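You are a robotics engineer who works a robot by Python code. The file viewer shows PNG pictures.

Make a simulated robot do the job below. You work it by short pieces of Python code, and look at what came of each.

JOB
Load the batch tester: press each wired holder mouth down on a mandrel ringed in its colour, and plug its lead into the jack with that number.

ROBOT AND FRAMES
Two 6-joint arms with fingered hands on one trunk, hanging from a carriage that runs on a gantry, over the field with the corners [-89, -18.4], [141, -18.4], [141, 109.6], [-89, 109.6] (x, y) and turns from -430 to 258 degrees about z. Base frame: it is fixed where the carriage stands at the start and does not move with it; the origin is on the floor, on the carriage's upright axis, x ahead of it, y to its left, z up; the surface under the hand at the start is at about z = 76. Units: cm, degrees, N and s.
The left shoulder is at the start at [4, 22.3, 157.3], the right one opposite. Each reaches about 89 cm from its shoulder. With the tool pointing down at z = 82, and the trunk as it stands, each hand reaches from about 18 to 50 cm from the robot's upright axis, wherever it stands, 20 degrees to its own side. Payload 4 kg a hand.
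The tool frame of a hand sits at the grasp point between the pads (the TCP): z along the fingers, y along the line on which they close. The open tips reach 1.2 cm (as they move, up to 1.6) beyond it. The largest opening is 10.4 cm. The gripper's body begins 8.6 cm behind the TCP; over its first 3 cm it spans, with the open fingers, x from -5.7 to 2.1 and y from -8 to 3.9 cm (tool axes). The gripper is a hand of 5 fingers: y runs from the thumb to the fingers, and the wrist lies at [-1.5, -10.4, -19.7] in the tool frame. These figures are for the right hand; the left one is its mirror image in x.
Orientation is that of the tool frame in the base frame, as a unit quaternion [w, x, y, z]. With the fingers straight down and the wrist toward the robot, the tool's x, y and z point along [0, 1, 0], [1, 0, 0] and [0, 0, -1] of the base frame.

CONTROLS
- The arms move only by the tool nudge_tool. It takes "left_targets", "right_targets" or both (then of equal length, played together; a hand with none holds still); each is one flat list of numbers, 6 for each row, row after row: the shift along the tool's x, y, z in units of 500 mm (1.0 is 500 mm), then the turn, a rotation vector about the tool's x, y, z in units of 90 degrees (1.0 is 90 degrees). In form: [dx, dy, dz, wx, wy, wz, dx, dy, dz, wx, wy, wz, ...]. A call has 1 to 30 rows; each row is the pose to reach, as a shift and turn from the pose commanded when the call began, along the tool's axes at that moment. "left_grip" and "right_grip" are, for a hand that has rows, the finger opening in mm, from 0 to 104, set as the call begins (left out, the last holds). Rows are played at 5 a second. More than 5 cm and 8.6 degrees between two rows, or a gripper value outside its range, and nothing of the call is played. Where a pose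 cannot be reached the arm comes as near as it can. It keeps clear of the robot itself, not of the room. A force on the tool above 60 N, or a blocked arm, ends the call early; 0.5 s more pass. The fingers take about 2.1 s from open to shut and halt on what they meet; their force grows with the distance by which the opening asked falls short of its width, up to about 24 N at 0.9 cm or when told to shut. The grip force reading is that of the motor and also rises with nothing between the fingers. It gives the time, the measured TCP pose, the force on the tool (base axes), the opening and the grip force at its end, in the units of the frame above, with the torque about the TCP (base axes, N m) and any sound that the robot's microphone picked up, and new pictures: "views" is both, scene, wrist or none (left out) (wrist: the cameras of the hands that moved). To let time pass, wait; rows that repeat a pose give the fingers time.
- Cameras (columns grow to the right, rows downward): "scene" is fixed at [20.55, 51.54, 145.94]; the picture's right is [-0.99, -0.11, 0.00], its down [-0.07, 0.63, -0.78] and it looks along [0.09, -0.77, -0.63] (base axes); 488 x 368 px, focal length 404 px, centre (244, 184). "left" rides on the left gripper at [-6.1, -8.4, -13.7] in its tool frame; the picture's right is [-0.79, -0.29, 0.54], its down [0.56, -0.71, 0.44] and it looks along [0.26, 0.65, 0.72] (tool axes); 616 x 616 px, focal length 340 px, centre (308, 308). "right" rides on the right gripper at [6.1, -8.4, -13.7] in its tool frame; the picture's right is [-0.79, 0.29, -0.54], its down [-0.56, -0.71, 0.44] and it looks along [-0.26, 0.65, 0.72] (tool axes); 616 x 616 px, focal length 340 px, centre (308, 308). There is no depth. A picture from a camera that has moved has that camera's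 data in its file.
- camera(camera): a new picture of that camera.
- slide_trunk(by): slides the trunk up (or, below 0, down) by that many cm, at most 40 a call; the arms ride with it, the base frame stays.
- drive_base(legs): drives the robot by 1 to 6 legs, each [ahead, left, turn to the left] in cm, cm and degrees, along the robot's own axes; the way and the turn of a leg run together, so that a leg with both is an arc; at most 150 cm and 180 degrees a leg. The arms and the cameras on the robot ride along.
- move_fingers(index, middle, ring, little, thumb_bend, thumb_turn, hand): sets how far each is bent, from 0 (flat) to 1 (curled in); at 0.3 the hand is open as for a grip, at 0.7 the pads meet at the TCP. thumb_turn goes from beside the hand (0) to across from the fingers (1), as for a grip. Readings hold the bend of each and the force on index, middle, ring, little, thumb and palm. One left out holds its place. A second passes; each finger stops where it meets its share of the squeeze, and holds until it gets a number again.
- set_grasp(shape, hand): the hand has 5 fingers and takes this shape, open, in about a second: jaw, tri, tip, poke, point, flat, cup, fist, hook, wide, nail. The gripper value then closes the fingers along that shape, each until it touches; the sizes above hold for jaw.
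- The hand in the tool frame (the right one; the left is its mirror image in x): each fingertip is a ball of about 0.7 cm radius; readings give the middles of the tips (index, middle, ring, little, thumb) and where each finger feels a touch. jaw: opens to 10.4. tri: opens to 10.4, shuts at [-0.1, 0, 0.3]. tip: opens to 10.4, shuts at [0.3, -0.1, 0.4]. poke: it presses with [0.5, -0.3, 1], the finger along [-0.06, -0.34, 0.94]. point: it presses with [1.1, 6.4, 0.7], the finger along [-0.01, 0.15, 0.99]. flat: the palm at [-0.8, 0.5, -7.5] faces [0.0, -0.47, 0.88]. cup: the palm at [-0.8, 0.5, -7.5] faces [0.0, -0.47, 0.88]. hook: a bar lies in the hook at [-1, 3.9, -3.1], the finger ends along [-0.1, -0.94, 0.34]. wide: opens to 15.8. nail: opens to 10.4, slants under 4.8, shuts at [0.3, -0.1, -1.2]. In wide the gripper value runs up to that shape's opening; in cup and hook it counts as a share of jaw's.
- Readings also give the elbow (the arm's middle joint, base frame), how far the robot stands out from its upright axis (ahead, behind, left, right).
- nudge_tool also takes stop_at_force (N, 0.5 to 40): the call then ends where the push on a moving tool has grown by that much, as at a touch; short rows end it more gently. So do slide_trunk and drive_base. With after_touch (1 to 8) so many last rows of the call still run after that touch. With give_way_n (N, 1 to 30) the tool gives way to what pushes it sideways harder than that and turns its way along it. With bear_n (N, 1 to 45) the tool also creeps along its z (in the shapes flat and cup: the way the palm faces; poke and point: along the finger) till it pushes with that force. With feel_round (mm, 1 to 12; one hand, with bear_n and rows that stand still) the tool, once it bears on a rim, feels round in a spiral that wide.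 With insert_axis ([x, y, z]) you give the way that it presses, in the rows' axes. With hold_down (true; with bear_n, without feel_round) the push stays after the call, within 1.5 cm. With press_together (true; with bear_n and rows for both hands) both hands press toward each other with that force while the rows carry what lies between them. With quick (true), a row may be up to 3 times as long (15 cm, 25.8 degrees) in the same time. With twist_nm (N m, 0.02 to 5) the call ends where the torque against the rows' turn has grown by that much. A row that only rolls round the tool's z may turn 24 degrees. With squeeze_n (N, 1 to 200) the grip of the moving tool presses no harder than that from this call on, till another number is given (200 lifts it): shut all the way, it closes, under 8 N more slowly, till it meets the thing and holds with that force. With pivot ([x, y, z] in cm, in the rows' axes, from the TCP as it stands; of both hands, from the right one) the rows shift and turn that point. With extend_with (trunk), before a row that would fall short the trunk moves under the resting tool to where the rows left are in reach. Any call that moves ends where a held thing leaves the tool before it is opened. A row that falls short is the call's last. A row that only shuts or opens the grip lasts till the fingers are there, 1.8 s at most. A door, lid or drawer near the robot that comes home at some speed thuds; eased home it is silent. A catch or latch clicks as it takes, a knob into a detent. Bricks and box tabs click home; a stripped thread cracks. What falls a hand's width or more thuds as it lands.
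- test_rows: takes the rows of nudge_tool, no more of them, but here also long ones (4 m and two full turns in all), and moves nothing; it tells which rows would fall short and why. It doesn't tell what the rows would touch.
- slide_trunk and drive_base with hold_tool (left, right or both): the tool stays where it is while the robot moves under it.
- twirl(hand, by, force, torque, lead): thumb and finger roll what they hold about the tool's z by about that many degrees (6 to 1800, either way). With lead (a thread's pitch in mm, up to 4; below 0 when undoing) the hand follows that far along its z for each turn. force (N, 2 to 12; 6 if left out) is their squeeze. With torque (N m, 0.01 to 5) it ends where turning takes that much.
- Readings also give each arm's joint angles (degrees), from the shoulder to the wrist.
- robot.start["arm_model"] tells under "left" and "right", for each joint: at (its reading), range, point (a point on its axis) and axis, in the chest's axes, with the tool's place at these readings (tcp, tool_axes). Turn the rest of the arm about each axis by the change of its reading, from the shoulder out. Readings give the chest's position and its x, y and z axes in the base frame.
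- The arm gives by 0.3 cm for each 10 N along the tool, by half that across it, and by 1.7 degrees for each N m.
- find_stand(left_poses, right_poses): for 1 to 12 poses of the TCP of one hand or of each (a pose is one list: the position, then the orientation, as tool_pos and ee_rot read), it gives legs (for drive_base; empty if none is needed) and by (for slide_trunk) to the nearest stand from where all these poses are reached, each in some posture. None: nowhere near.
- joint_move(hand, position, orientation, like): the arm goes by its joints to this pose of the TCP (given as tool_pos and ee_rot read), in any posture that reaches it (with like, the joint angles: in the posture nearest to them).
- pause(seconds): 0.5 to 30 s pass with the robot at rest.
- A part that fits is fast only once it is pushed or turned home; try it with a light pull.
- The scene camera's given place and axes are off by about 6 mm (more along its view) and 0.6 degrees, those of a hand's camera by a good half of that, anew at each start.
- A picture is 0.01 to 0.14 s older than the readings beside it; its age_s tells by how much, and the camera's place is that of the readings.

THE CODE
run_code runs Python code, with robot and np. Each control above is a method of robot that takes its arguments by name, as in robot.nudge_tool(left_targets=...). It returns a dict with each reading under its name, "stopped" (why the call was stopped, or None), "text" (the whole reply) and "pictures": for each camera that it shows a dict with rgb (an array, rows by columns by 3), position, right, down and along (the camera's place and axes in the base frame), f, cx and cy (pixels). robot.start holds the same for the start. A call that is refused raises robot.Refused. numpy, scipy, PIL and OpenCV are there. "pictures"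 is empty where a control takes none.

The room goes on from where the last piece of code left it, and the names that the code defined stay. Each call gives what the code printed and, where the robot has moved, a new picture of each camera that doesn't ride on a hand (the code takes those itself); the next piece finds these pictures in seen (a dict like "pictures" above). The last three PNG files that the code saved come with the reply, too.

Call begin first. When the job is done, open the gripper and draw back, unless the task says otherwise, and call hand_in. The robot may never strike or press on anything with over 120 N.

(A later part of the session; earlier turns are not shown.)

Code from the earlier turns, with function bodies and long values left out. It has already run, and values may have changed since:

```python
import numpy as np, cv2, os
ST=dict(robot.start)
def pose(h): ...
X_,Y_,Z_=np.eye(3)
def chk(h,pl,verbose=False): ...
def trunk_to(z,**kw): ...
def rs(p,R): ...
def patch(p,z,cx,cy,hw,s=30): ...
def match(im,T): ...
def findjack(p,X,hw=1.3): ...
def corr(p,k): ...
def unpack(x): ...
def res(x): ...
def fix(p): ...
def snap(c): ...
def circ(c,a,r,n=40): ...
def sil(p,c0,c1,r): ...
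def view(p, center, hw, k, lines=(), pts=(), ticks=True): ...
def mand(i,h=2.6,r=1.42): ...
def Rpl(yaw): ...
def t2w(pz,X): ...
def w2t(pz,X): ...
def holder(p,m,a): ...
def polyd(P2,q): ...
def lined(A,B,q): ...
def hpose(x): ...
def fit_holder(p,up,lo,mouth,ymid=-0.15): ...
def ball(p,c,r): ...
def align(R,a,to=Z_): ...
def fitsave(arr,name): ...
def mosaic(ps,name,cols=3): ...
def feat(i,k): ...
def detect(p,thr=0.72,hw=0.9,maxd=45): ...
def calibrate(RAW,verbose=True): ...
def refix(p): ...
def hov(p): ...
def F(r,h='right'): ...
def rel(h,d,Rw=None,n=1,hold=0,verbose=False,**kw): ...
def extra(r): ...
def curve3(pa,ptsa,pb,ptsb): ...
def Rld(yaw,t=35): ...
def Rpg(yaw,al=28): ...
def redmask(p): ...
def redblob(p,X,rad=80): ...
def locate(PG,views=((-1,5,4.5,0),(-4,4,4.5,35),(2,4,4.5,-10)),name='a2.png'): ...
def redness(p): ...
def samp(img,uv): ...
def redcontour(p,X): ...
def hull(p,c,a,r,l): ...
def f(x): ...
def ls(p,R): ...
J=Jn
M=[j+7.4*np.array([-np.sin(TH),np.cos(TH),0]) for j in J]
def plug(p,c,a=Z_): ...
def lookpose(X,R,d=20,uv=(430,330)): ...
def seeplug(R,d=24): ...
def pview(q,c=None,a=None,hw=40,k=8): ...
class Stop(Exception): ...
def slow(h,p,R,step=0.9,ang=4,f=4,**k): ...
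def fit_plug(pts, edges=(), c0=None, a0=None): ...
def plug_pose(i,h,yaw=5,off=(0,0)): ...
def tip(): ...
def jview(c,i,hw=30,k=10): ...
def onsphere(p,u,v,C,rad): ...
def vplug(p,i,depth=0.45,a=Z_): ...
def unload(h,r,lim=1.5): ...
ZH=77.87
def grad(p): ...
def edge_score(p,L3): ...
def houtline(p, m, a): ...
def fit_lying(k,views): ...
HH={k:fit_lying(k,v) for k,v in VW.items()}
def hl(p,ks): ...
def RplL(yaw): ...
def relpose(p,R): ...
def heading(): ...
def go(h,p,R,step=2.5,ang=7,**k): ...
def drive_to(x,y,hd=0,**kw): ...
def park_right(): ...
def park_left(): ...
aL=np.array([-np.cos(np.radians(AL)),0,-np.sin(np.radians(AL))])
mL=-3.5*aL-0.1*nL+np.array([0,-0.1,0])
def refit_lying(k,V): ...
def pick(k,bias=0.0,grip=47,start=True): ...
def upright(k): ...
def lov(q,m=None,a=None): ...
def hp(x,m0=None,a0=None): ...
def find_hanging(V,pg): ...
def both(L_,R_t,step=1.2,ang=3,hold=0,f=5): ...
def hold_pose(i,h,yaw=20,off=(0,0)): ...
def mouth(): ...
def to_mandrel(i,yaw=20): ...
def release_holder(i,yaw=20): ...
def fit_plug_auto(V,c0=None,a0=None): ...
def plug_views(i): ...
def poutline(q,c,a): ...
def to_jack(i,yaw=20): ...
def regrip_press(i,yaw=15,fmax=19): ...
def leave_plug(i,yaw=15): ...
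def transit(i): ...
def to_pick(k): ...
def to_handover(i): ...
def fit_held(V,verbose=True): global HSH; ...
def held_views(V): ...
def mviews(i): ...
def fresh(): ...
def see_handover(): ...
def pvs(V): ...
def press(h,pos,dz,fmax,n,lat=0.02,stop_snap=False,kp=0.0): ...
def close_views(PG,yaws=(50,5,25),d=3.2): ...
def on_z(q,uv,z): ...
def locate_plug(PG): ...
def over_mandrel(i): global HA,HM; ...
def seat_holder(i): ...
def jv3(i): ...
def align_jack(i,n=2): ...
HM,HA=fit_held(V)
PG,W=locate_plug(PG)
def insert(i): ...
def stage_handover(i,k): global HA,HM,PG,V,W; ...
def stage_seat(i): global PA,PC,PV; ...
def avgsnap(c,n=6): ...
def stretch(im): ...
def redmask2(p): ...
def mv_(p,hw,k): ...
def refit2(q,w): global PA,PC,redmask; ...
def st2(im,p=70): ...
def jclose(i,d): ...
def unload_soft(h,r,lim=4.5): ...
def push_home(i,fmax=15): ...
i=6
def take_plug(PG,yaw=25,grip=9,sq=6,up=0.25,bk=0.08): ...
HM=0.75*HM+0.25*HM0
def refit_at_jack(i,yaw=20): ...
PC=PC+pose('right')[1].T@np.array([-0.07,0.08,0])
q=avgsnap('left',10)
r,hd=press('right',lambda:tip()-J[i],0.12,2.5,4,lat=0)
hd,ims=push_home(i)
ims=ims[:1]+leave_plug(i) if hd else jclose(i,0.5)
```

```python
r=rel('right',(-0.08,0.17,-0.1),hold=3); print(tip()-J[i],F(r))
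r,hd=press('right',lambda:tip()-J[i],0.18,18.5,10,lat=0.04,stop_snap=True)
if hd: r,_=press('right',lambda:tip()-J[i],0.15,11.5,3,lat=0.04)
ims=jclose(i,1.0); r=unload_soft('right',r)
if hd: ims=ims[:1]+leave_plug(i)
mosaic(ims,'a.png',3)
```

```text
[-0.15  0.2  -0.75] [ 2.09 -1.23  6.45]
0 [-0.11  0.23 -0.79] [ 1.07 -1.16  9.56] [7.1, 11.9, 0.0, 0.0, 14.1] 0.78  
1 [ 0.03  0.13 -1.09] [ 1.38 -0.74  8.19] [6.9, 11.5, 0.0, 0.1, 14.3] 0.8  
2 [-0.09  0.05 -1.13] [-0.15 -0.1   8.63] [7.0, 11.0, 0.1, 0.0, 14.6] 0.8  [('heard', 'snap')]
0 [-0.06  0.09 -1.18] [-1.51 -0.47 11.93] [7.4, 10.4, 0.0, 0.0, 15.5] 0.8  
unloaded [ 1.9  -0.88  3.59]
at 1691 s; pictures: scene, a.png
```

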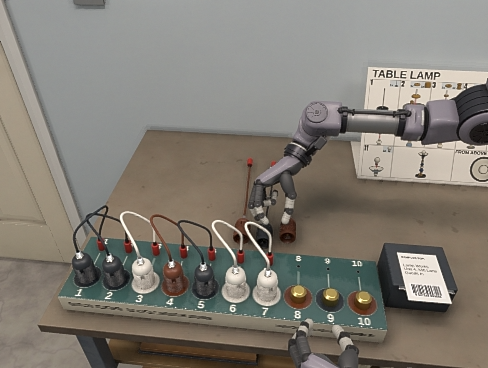

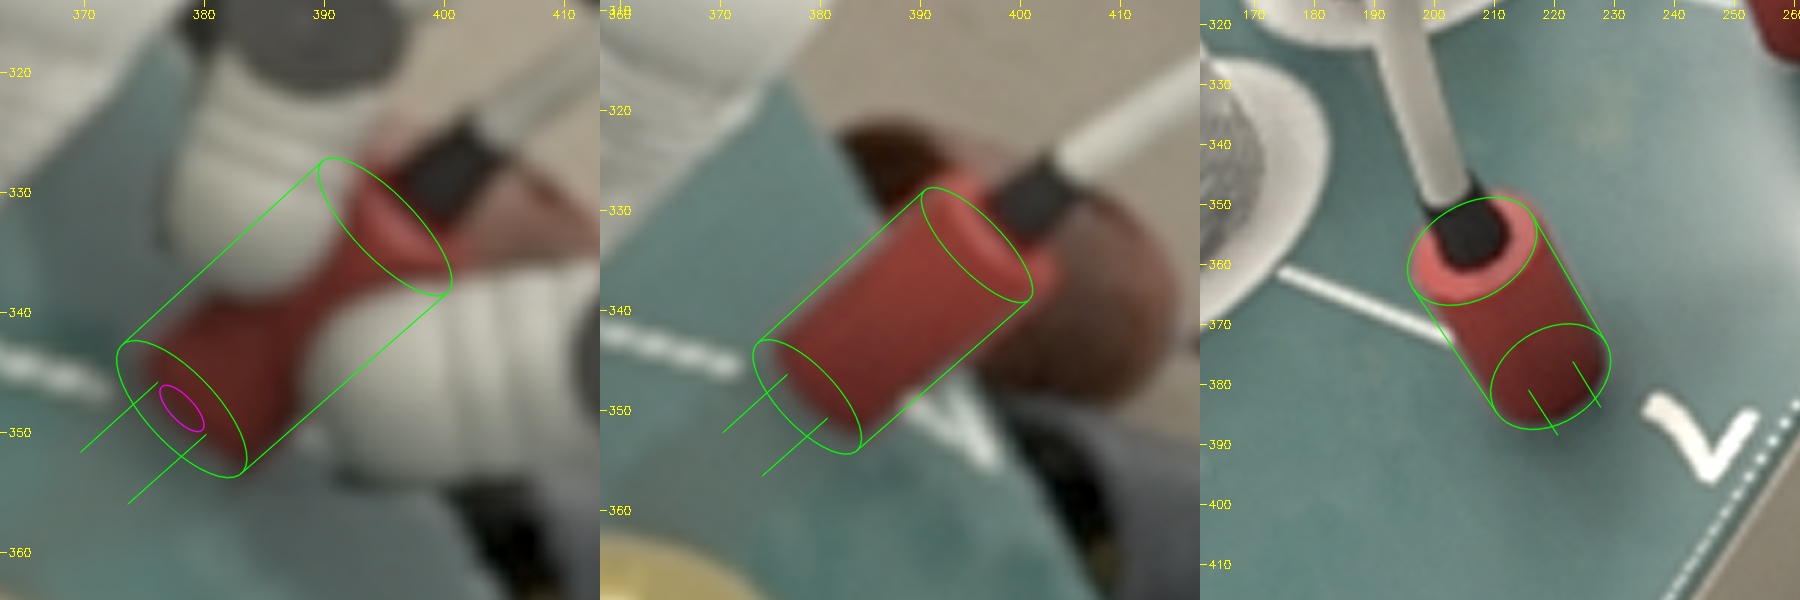

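```python
transit(6); i=7; k=8
HH[8]=np.array([18.2,-12.9,1.0]); HH[6]=np.array([29.0,-11.4,0.0])
V=to_pick(k); refit_lying(k,V); refit_lying(7,V); refit_lying(6,V)
mosaic([view(q,(HH[k][0]+4,HH[k][1]-3,ZH),120,3,hl(q,[6,7,8])) for q in V],'a.png',2)
```

```text
holder 8 [ 18.2 -12.9   1. ] -> [ 18.28 -12.79  -0.44]
holder 7 [ 23.75 -10.5   -0.2 ] -> [ 23.59 -10.45   1.49]
holder 6 [ 29.  -11.4   0. ] -> [ 28.9  -11.4    0.56]
at 1712 s; pictures: scene, a.png
```

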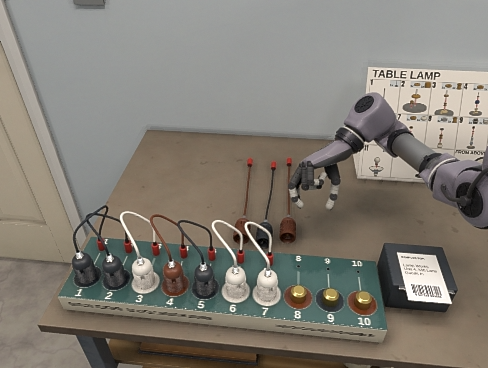

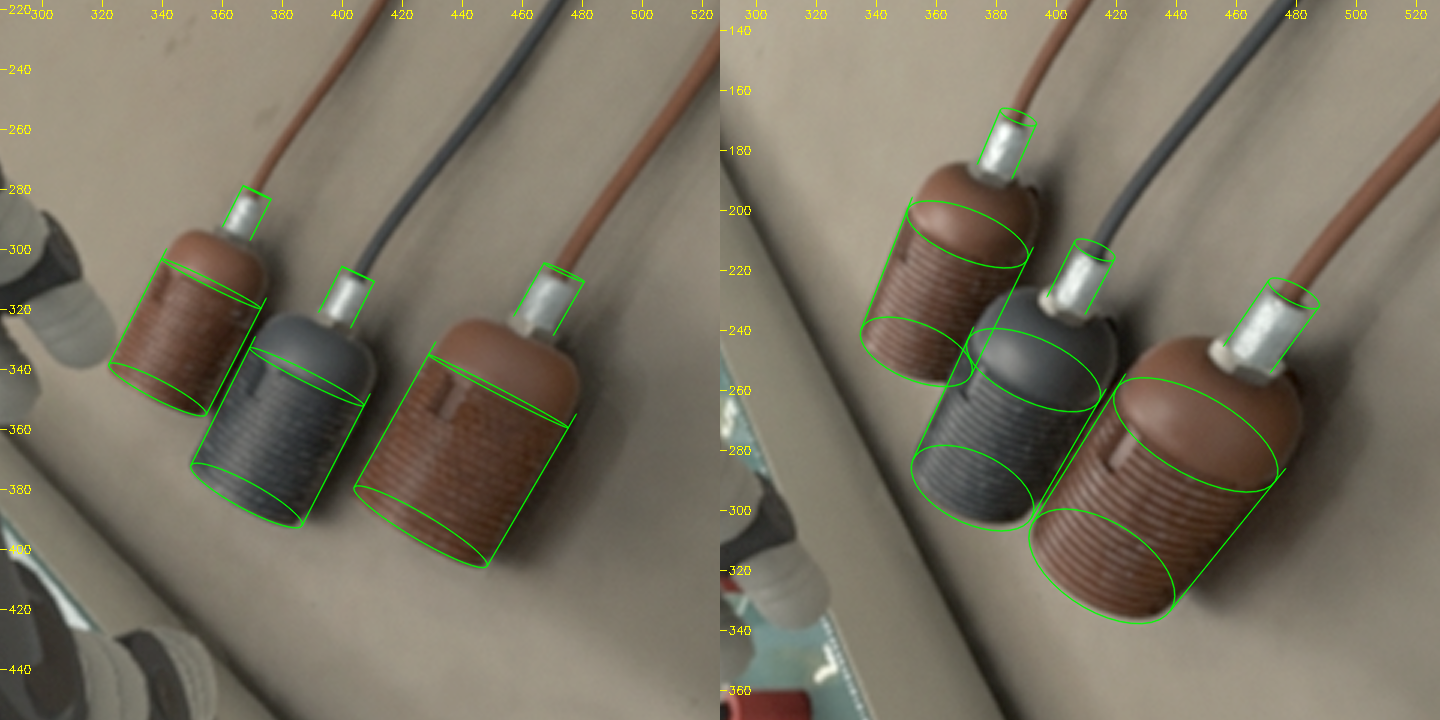

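```python
tgt,R=pick(k,bias=-0.55,grip=45)
q=snap('left'); mosaic([view(q,t2w(pose('left'),mL+3*aL),150,2.4,lov(q)+hl(q,[7]))],'b.png',1)
stage_handover(i,k)
```

```text
down [-0.05 -0.1   0.  ] [-0.21 -0.11  0.01] False None
t=1718.2 stop=None
  left: p=[17.75, -16.38, 77.97] F=[0.03, -0.11, -0.06] T=[0.04, 0.0, 0.0] w=2.78 gf=23.9 ff=[10.9, 12.7, 0.1, 0.0, 22.6, 0.0] j=[17, 1, 0, 42, -47, -83, 72]
  !! left_touch: [[-0.69, 1.73, 0.27], [0.93, 1.84, 0.48], None, None, [0.04, -1.91, 0.24]]
[[-0.64, 2.14, 0.41], [0.97, 2.17, 0.38], [2.78, -0.53, -6.36], [4.23, -0.89, -6.91], [0.05, -2.34, 0.29]]
t=1724.4 stop=None
  left: p=[18.53, -21.82, 101.04] F=[0.08, -0.16, -0.42] T=[0.02, -0.01, 0.04] w=2.78 gf=24.1 ff=[11.9, 12.1, 0.0, 0.1, 22.6, 0.0] j=[-26, 23, 0, 116, -25, -43, 120]
  !! left_touch: [[-0.75, 1.7, 0.29], [0.91, 1.79, 0.51], None, None, [0.01, -1.86, 0.17]]
[ 9.98 -1.36 99.43]
held: y,n,axial,tilt y,tilt n,shift [-0.08 -0.24 -0.11  3.3   6.73  0.12  0.03  0.14] -17.89
held: y,n,axial,tilt y,tilt n,shift [-0.08 -0.24 -0.11  3.3   6.73  0.12  0.03  0.14] -17.89
held: y,n,axial,tilt y,tilt n,shift [-0.09 -0.2  -0.15  3.66  5.87  0.13 -0.    0.17] -17.69
held: y,n,axial,tilt y,tilt n,shift [-0.06 -0.21  0.01  3.25  6.45  0.09  0.01  0.01] -17.62
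plug [11.4  -8.43 88.85] [array([0.7, 0.5]), array([-0.4, -0.8])] [np.int32(363), np.int32(416)]
plug rel. mouth [  1.41  -7.07 -10.58]
plug [11.48 -8.2  88.39] [array([-0.7,  0.2]), array([-0.9,  0.2]), array([ 1.5, -0.3])] [ 0.09  0.23 -0.46] [994, 974, 976]
at 1756 s; pictures: scene, b.png, a.png
```

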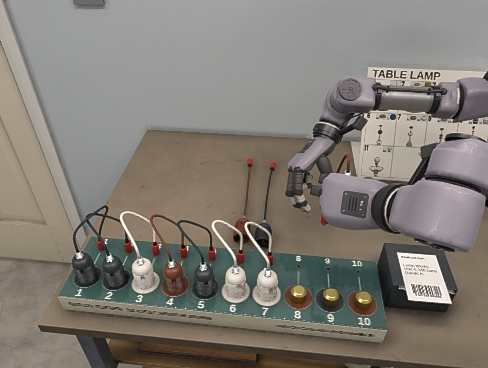

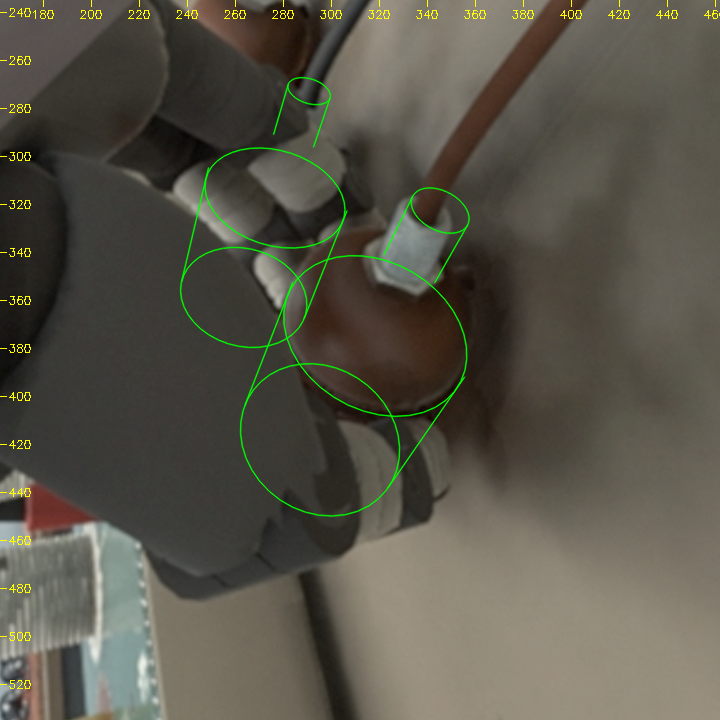

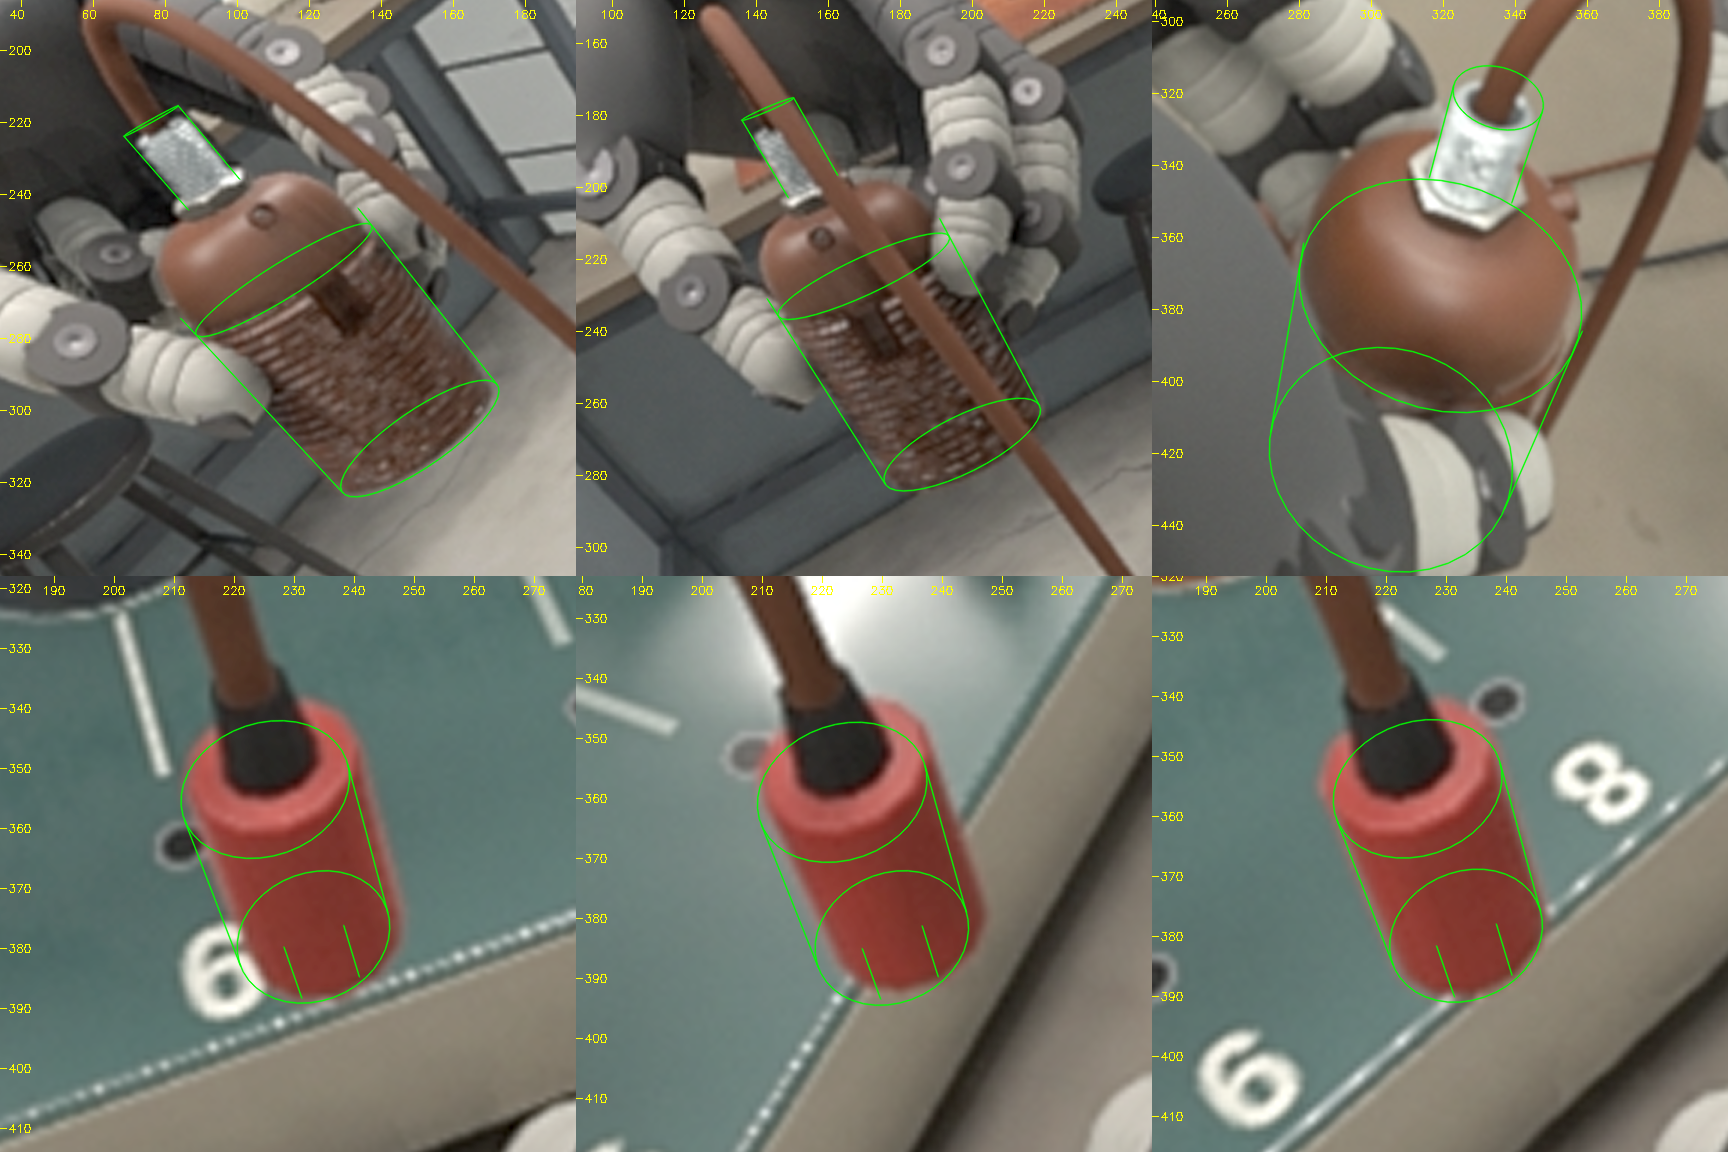

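```python
print({k_:v for k_,v in ST.items() if 'elbow' in k_})
ims=take_plug(PG,up=0.22); mosaic(ims,'b.png',3)
HM0,HA0=HM,HA
mosaic(over_mandrel(i),'a.png',3); print({k_:v for k_,v in ST.items() if 'elbow' in k_})
```

```text
{'left_elbow': [-29.27, 11.42, 109.94], 'right_elbow': [-21.99, -24.07, 111.74]}
pre-grip correction [ 0.15 -0.02  0.  ] 1009
at grip: blob [295.42 384.97] 658
t=1762.1 stop=None
  right: p=[11.85, -8.29, 89.29] F=[-0.05, 0.1, 0.09] T=[0.01, 0.01, -0.02] w=1.11 gf=4.5 ff=[1.6, 2.6, 0.1, 0.0, 4.3, 0.0] j=[16, -9, 0, 75, 36, -69, -19]
  !! right_touch: [[0.37, 0.73, 0.05], [-0.76, 0.73, 0.56], None, None, [-0.14, -0.63, 0.29]]
t=1763.1 stop=None
  right: p=[11.85, -8.29, 89.28] F=[-0.1, 0.07, -0.34] T=[-0.02, -0.01, 0.0] w=1.11 gf=5.4 ff=[1.6, 2.7, 0.0, 0.0, 4.3, 0.0] j=[16, -9, 0, 75, 36, -69, -19]
  !! right_touch: [[0.35, 0.73, 0.11], [-0.91, 0.73, 0.45], None, None, [-0.11, -0.58, 0.33]]
t=1776.3 stop=None
  left: p=[16.05, 5.75, 87.03] F=[-0.23, 0.16, 0.17] T=[0.0, -0.02, 0.01] w=2.77 gf=16.4 ff=[7.1, 8.1, 0.0, 0.1, 14.6, 0.0] j=[3, -11, 0, 88, 18, -39, 22]
  !! left_touch: [[-0.58, 1.72, 0.17], [0.93, 1.7, 0.5], None, None, [0.1, -1.93, 0.27]]
[-0.08 -0.    2.42]
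held: y,n,axial,tilt y,tilt n,shift [ 0.07 -0.09  0.39  2.5   5.4  -0.22  0.02 -0.01] -12.68
held: y,n,axial,tilt y,tilt n,shift [ 0.07 -0.09  0.39  2.5   5.4  -0.22  0.02 -0.01] -12.68
held: y,n,axial,tilt y,tilt n,shift [ 0.07 -0.09  0.39  2.5   5.4  -0.22  0.02 -0.01] -12.68
held: y,n,axial,tilt y,tilt n,shift [-0.09  0.01 -0.12  0.9   4.83  0.01  0.05  0.07] -12.66
mouth [0.03 0.22 2.94] axis [-0.   -0.03  1.  ] plug grip [1.2, 2.9, 0.1, 0.0, 4.0, 0.0]
{'left_elbow': [-30.73, 11.65, 104.69], 'right_elbow': [-25.3, -19.67, 105.65]}
at 1777 s; pictures: scene, b.png, a.png
```

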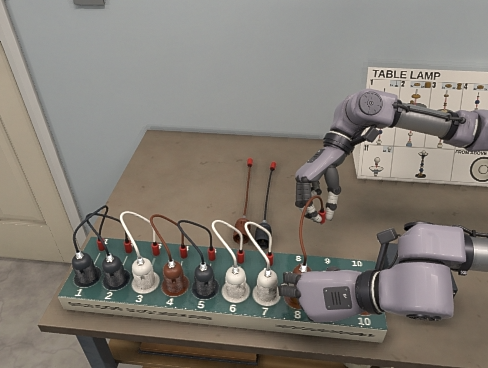

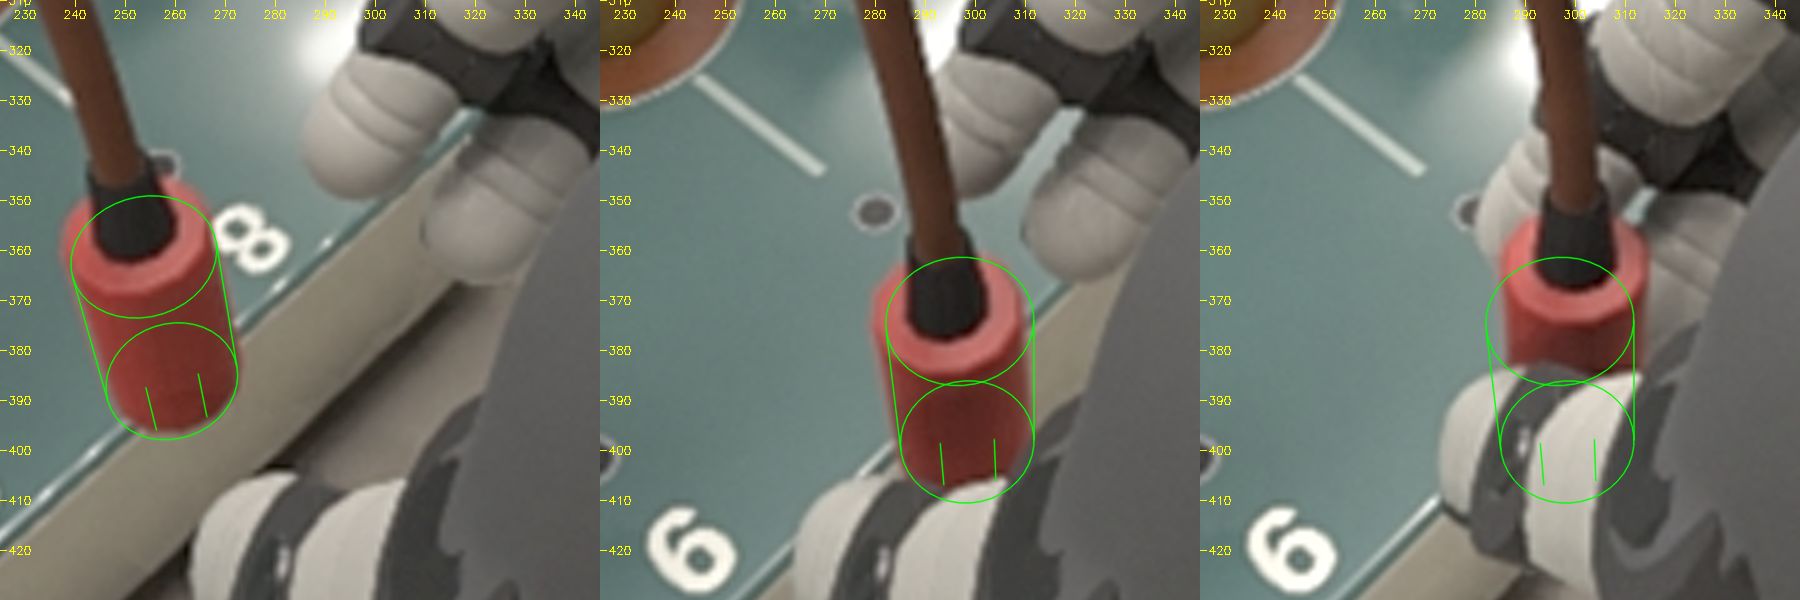

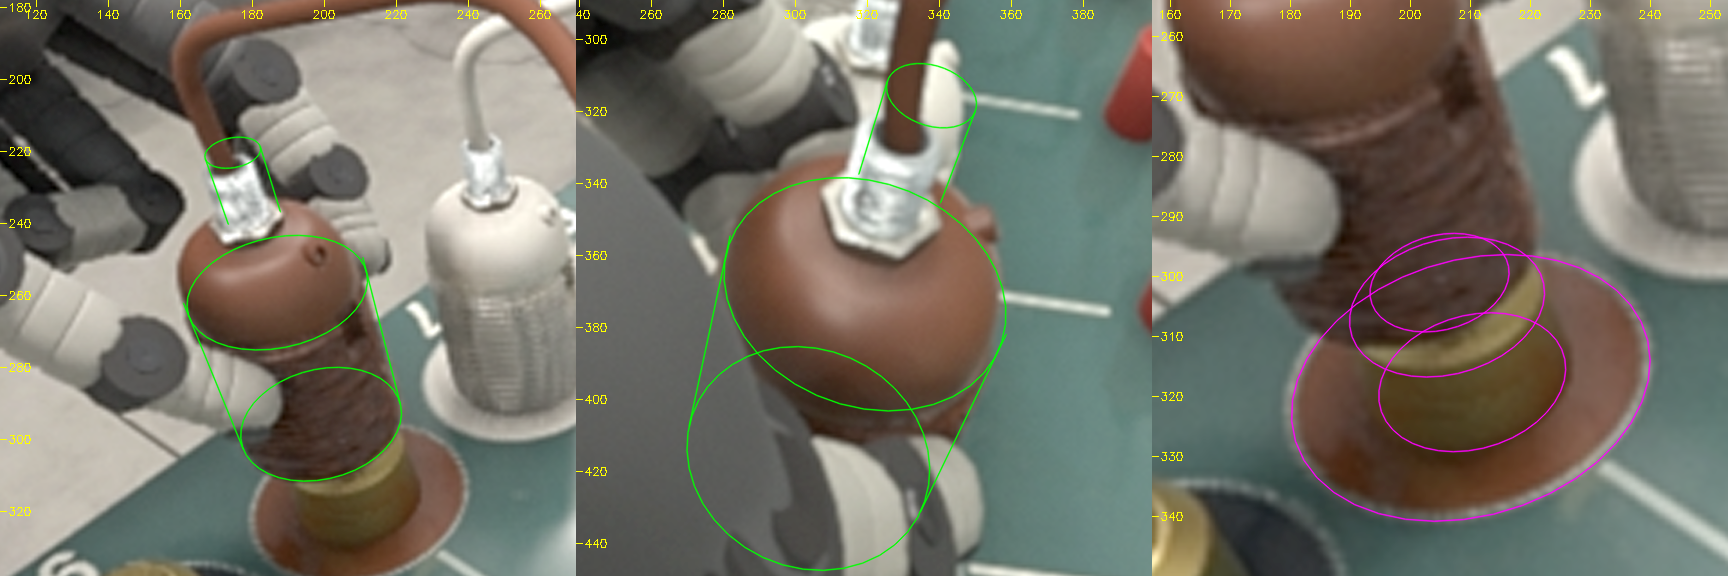

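```python
HM,HA=hp(np.array([-0.09,0.01,-0.12,1.5,4.83])); print(mouth()-M[i])
slow('left',*hold_pose(i,2.5,20),step=0.5,hold=3,verbose=False); fresh(); print(mouth()-M[i])
w=snap('right'); w['lt']=pose('left'); q=snap('left'); q['lt']=q['tool']; HSH=np.zeros(3)
mosaic(held_views([w,q])+[view(w,M[i]+[0,0,2],48,6,[(l,(255,0,255)) for l in mand(i,2.2)])],'a.png',3)
```

```text
[-0.11  0.37  2.44]
[-0.08 -0.05  2.55]
at 1778 s; pictures: scene, a.png
```

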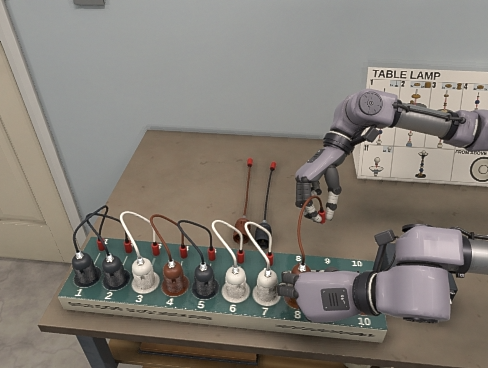

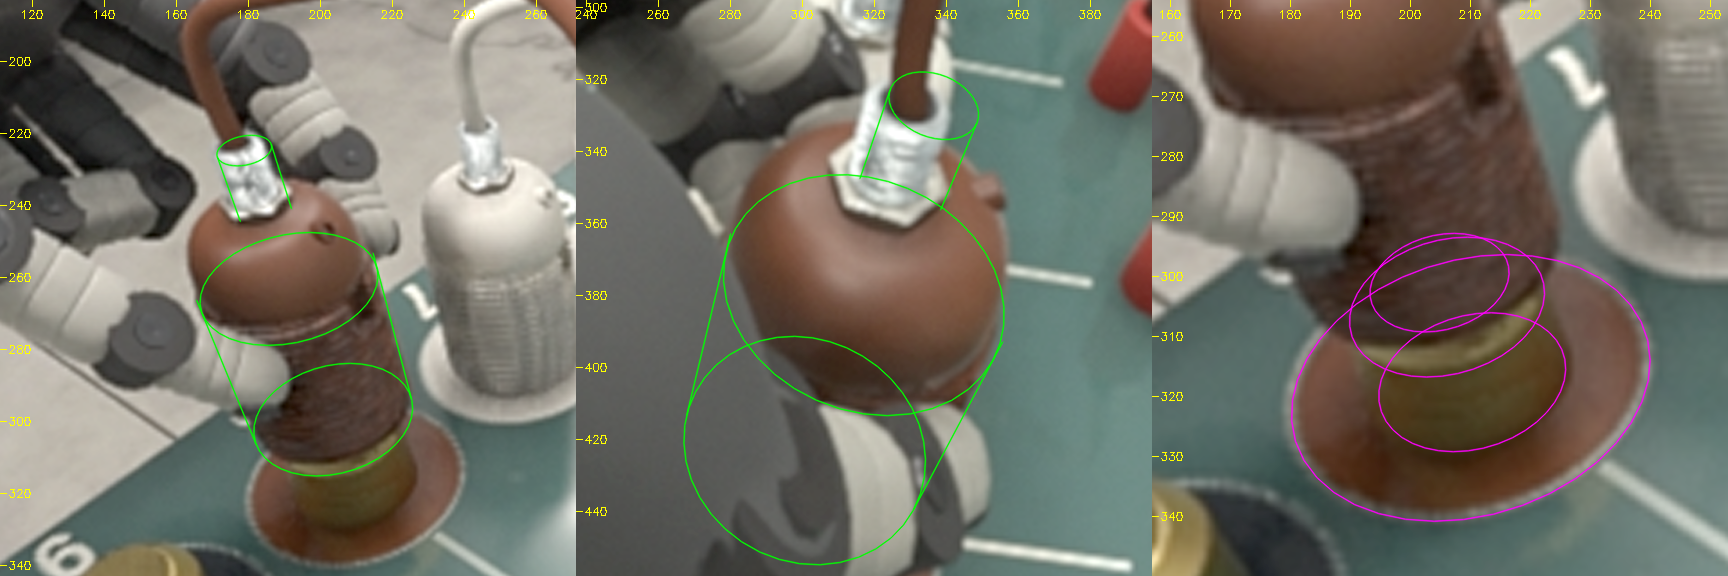

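```python
HM1,HA1=HM,HA; m1=mouth()-M[i]
HM,HA=fit_held([w,q]); m2=mouth()-M[i]; print(m1,m2)
mosaic(held_views([w,q]),'b.png',2)
assert np.linalg.norm((m1-m2)[:2])<0.4
HM=0.6*HM+0.4*HM1; HA=0.6*HA+0.4*HA1; HA/=np.linalg.norm(HA)
stage_seat(i)
```

```text
held: y,n,axial,tilt y,tilt n,shift [ 0.17  0.05 -0.12  2.59  6.13 -0.07  0.06  0.06] -12.8
held: y,n,axial,tilt y,tilt n,shift [ 0.16  0.06 -0.11  2.66  6.13 -0.08  0.04  0.06] -12.8
held: y,n,axial,tilt y,tilt n,shift [ 0.16  0.07 -0.12  2.58  5.76 -0.06 -0.04  0.11] -12.72
held: y,n,axial,tilt y,tilt n,shift [-0.04  0.07  0.1   3.45  7.11  0.06  0.01  0.15] -12.65
[-0.08 -0.05  2.55] [ 0.11 -0.02  2.57]
[0.1  0.11 2.27]
0 [0.05 0.15 2.11] [-0.17  0.19 -0.51] [7.0, 8.7, 0.0, 0.1, 15.4] 2.79  
1 [-0.01 -0.05  1.66] [ 0.19  0.2  -0.46] [7.2, 8.8, 0.1, 0.1, 15.3] 2.79  
2 [0.01 0.17 1.38] [ 0.17  0.61 -0.27] [7.0, 8.8, 0.1, 0.0, 15.5] 2.79  
3 [0.13 0.01 1.16] [0.02 0.22 1.61] [7.0, 9.5, 0.1, 0.0, 15.5] 2.82  
4 [0.13 0.17 0.98] [0.61 0.23 2.09] [9.7, 12.1, 0.1, 0.0, 20.4] 2.69  
0 [0.   0.13 0.57] [0.06 0.09 2.15] [9.8, 11.7, 0.0, 0.0, 20.7] 2.69  
1 [-0.04  0.09  0.57] [ 0.21 -0.06  3.92] [10.5, 11.8, 0.0, 0.0, 21.2] 2.73  
2 [ 0.05 -0.01  0.39] [-0.38 -0.75  6.02] [10.3, 11.9, 0.0, 0.1, 22.1] 2.74  
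3 [ 0.06 -0.07  0.18] [-1.11 -0.55  8.32] [10.3, 12.3, 0.1, 0.1, 23.1] 2.69  
4 [0.07 0.01 0.05] [-0.92 -0.61  7.33] [10.5, 12.8, 0.1, 0.0, 23.7] 2.73  [('heard', 'snap')]
0 [-0.    0.02 -0.07] [-1.61 -0.9   8.28] [10.5, 12.9, 0.0, 0.0, 23.8] 2.73  
1 [ 0.01 -0.02 -0.12] [-2.6  -1.49 12.98] [9.8, 12.8, 0.1, 0.0, 24.1] 2.66  
unloaded [ 0.67  0.09 -0.2 ]
t=1820.4 stop=None
  right: p=[7.23, -3.9, 95.61] F=[0.02, -0.49, -0.44] T=[0.02, 0.03, -0.01] w=0.94 gf=4.8 ff=[1.1, 3.2, 0.0, 0.0, 4.3, 0.1] j=[20, -4, 0, 82, 48, -104, -35]
  !! right_touch: [[0.26, 0.78, 0.07], [-0.69, 0.75, 0.53], None, None, [-0.03, -0.73, 0.28]]
plug c [-0.05  0.09  0.21] a [ 0.5   0.1  -0.86] alpha 59.9 ytilt 5.6 tip [-1.18 -0.13  2.15] shifts [-0.01  0.05  0.03 -0.01] -6.71
[1.1, 3.2, 0.0, 0.0, 4.3, 0.1] 0.94
at 1820 s; pictures: scene, b.png, a.png
```

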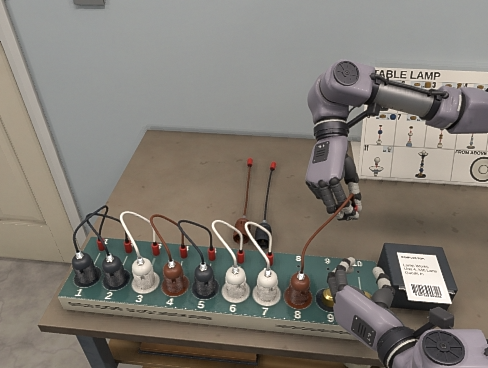

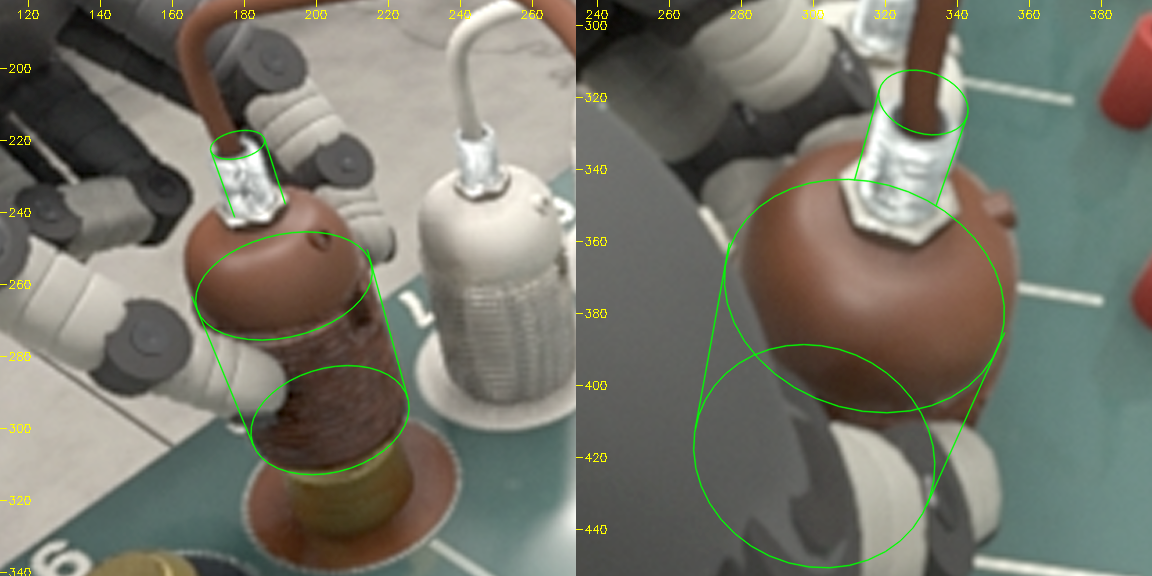

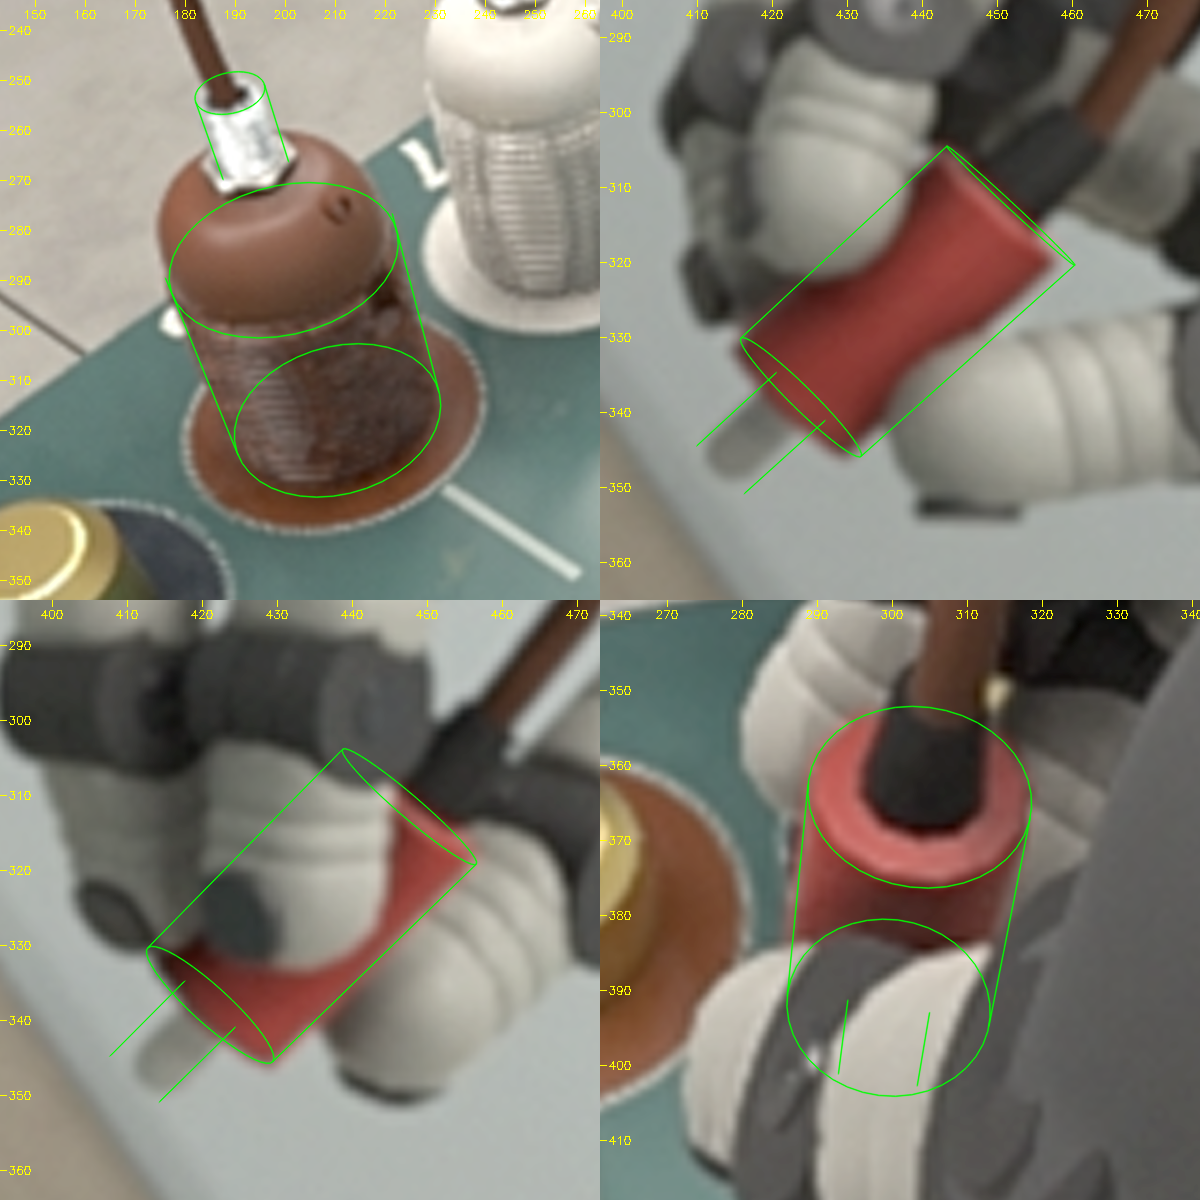

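```python
to_jack(i); ok=align_jack(i,3); print(ok,ST['right_finger forces'])
mosaic(jv3(i),'a.png',3)
```

```text
t=1838.5 stop=None
  right: p=[15.93, -2.22, 84.2] F=[0.26, -0.62, -0.31] T=[0.02, 0.0, -0.01] w=0.91 gf=5.2 ff=[1.3, 3.6, 0.0, 0.0, 4.5, 0.0] j=[9, 1, 0, 81, 45, -61, -24]
  !! right_touch: [[0.27, 0.64, 0.23], [-0.72, 0.62, 0.46], None, None, [-0.18, -0.59, 0.31]]
[ 0.01 -0.15  0.8 ] [[0.65, 1.1, 0.3], [-1.01, 1.14, 0.33], [-2.69, -0.53, -6.42], [-4.31, -0.85, -6.92], [0.0, -1.18, 0.27]]
plug c [-0.1   0.08  0.17] a [ 0.34  0.05 -0.94] alpha 70.0 ytilt 2.8 tip [-0.86 -0.03  2.28] shifts [0.01 0.06 0.01 0.04] -2.02
tip [-0.04  0.22  0.85] axis [ 0.01 -0.18  0.98]
plug c [-0.34  0.03 -0.01] a [ 0.25 -0.   -0.97] alpha 75.7 ytilt -0.3 tip [-0.89  0.04  2.17] shifts [ 0.01  0.   -0.02  0.04] -2.05
tip [0.1  0.2  0.69] axis [-0.01 -0.12  0.99]
plug c [-0.22  0.09  0.07] a [ 0.27  0.01 -0.96] alpha 74.3 ytilt 0.3 tip [-0.83  0.08  2.24] shifts [-0.03  0.01  0.06  0.07] -3.6
tip [-0.   -0.09  0.7 ] axis [0.   0.03 1.  ]
True [1.4, 3.7, 0.1, 0.0, 4.6, 0.0]
at 1852 s; pictures: scene, a.png
```

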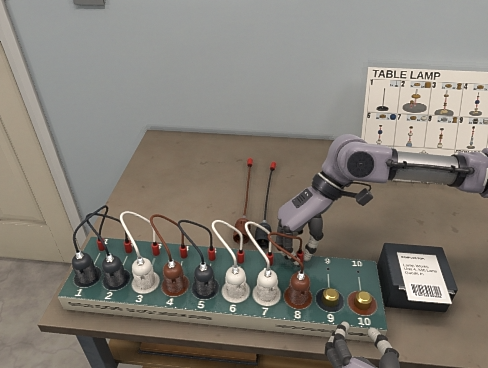

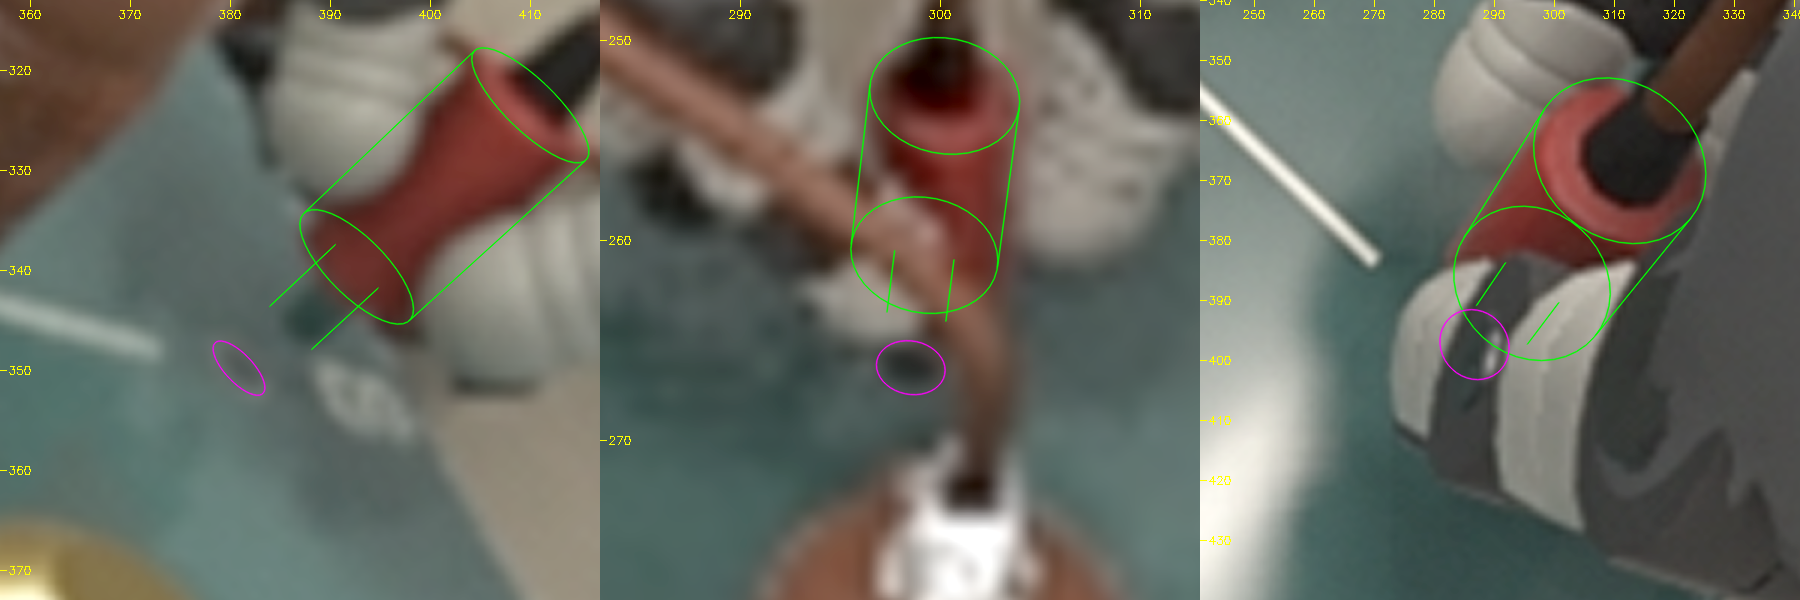

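```python
PC=PC+pose('right')[1].T@np.array([-0.04,0.06,0])
r,hd=press('right',lambda:tip()-J[i],0.17,1.7,9,lat=0,kp=0.6)
q=avgsnap('left',8)
mosaic([st2(view(q,J[i]+[0,0,0.3],12,25),75)]+jclose(i,0.35),'a.png',2)
```

```text
0 [-0.02  0.01  0.58] [ 0.13 -0.19  0.12] [1.3, 3.7, 0.1, 0.0, 4.5] 0.91  
1 [ 0.04 -0.03  0.33] [-0.11 -0.37 -0.49] [1.4, 3.7, 0.1, 0.0, 4.5] 0.91  
2 [-0.06 -0.03  0.22] [ 0.07 -0.23  0.02] [1.3, 3.7, 0.2, 0.0, 4.5] 0.91  
3 [0.01 0.   0.08] [ 0.11 -0.35 -0.14] [1.3, 3.8, 0.1, 0.0, 4.5] 0.91  
4 [-0.11  0.04 -0.06] [ 0.75 -0.51  0.81] [1.5, 4.4, 0.0, 0.0, 4.4] 0.94  
5 [-0.01  0.02 -0.2 ] [ 0.47 -0.32  2.64] [1.4, 4.0, 0.0, 0.0, 4.8] 0.94
at 1860 s; pictures: scene, a.png
```

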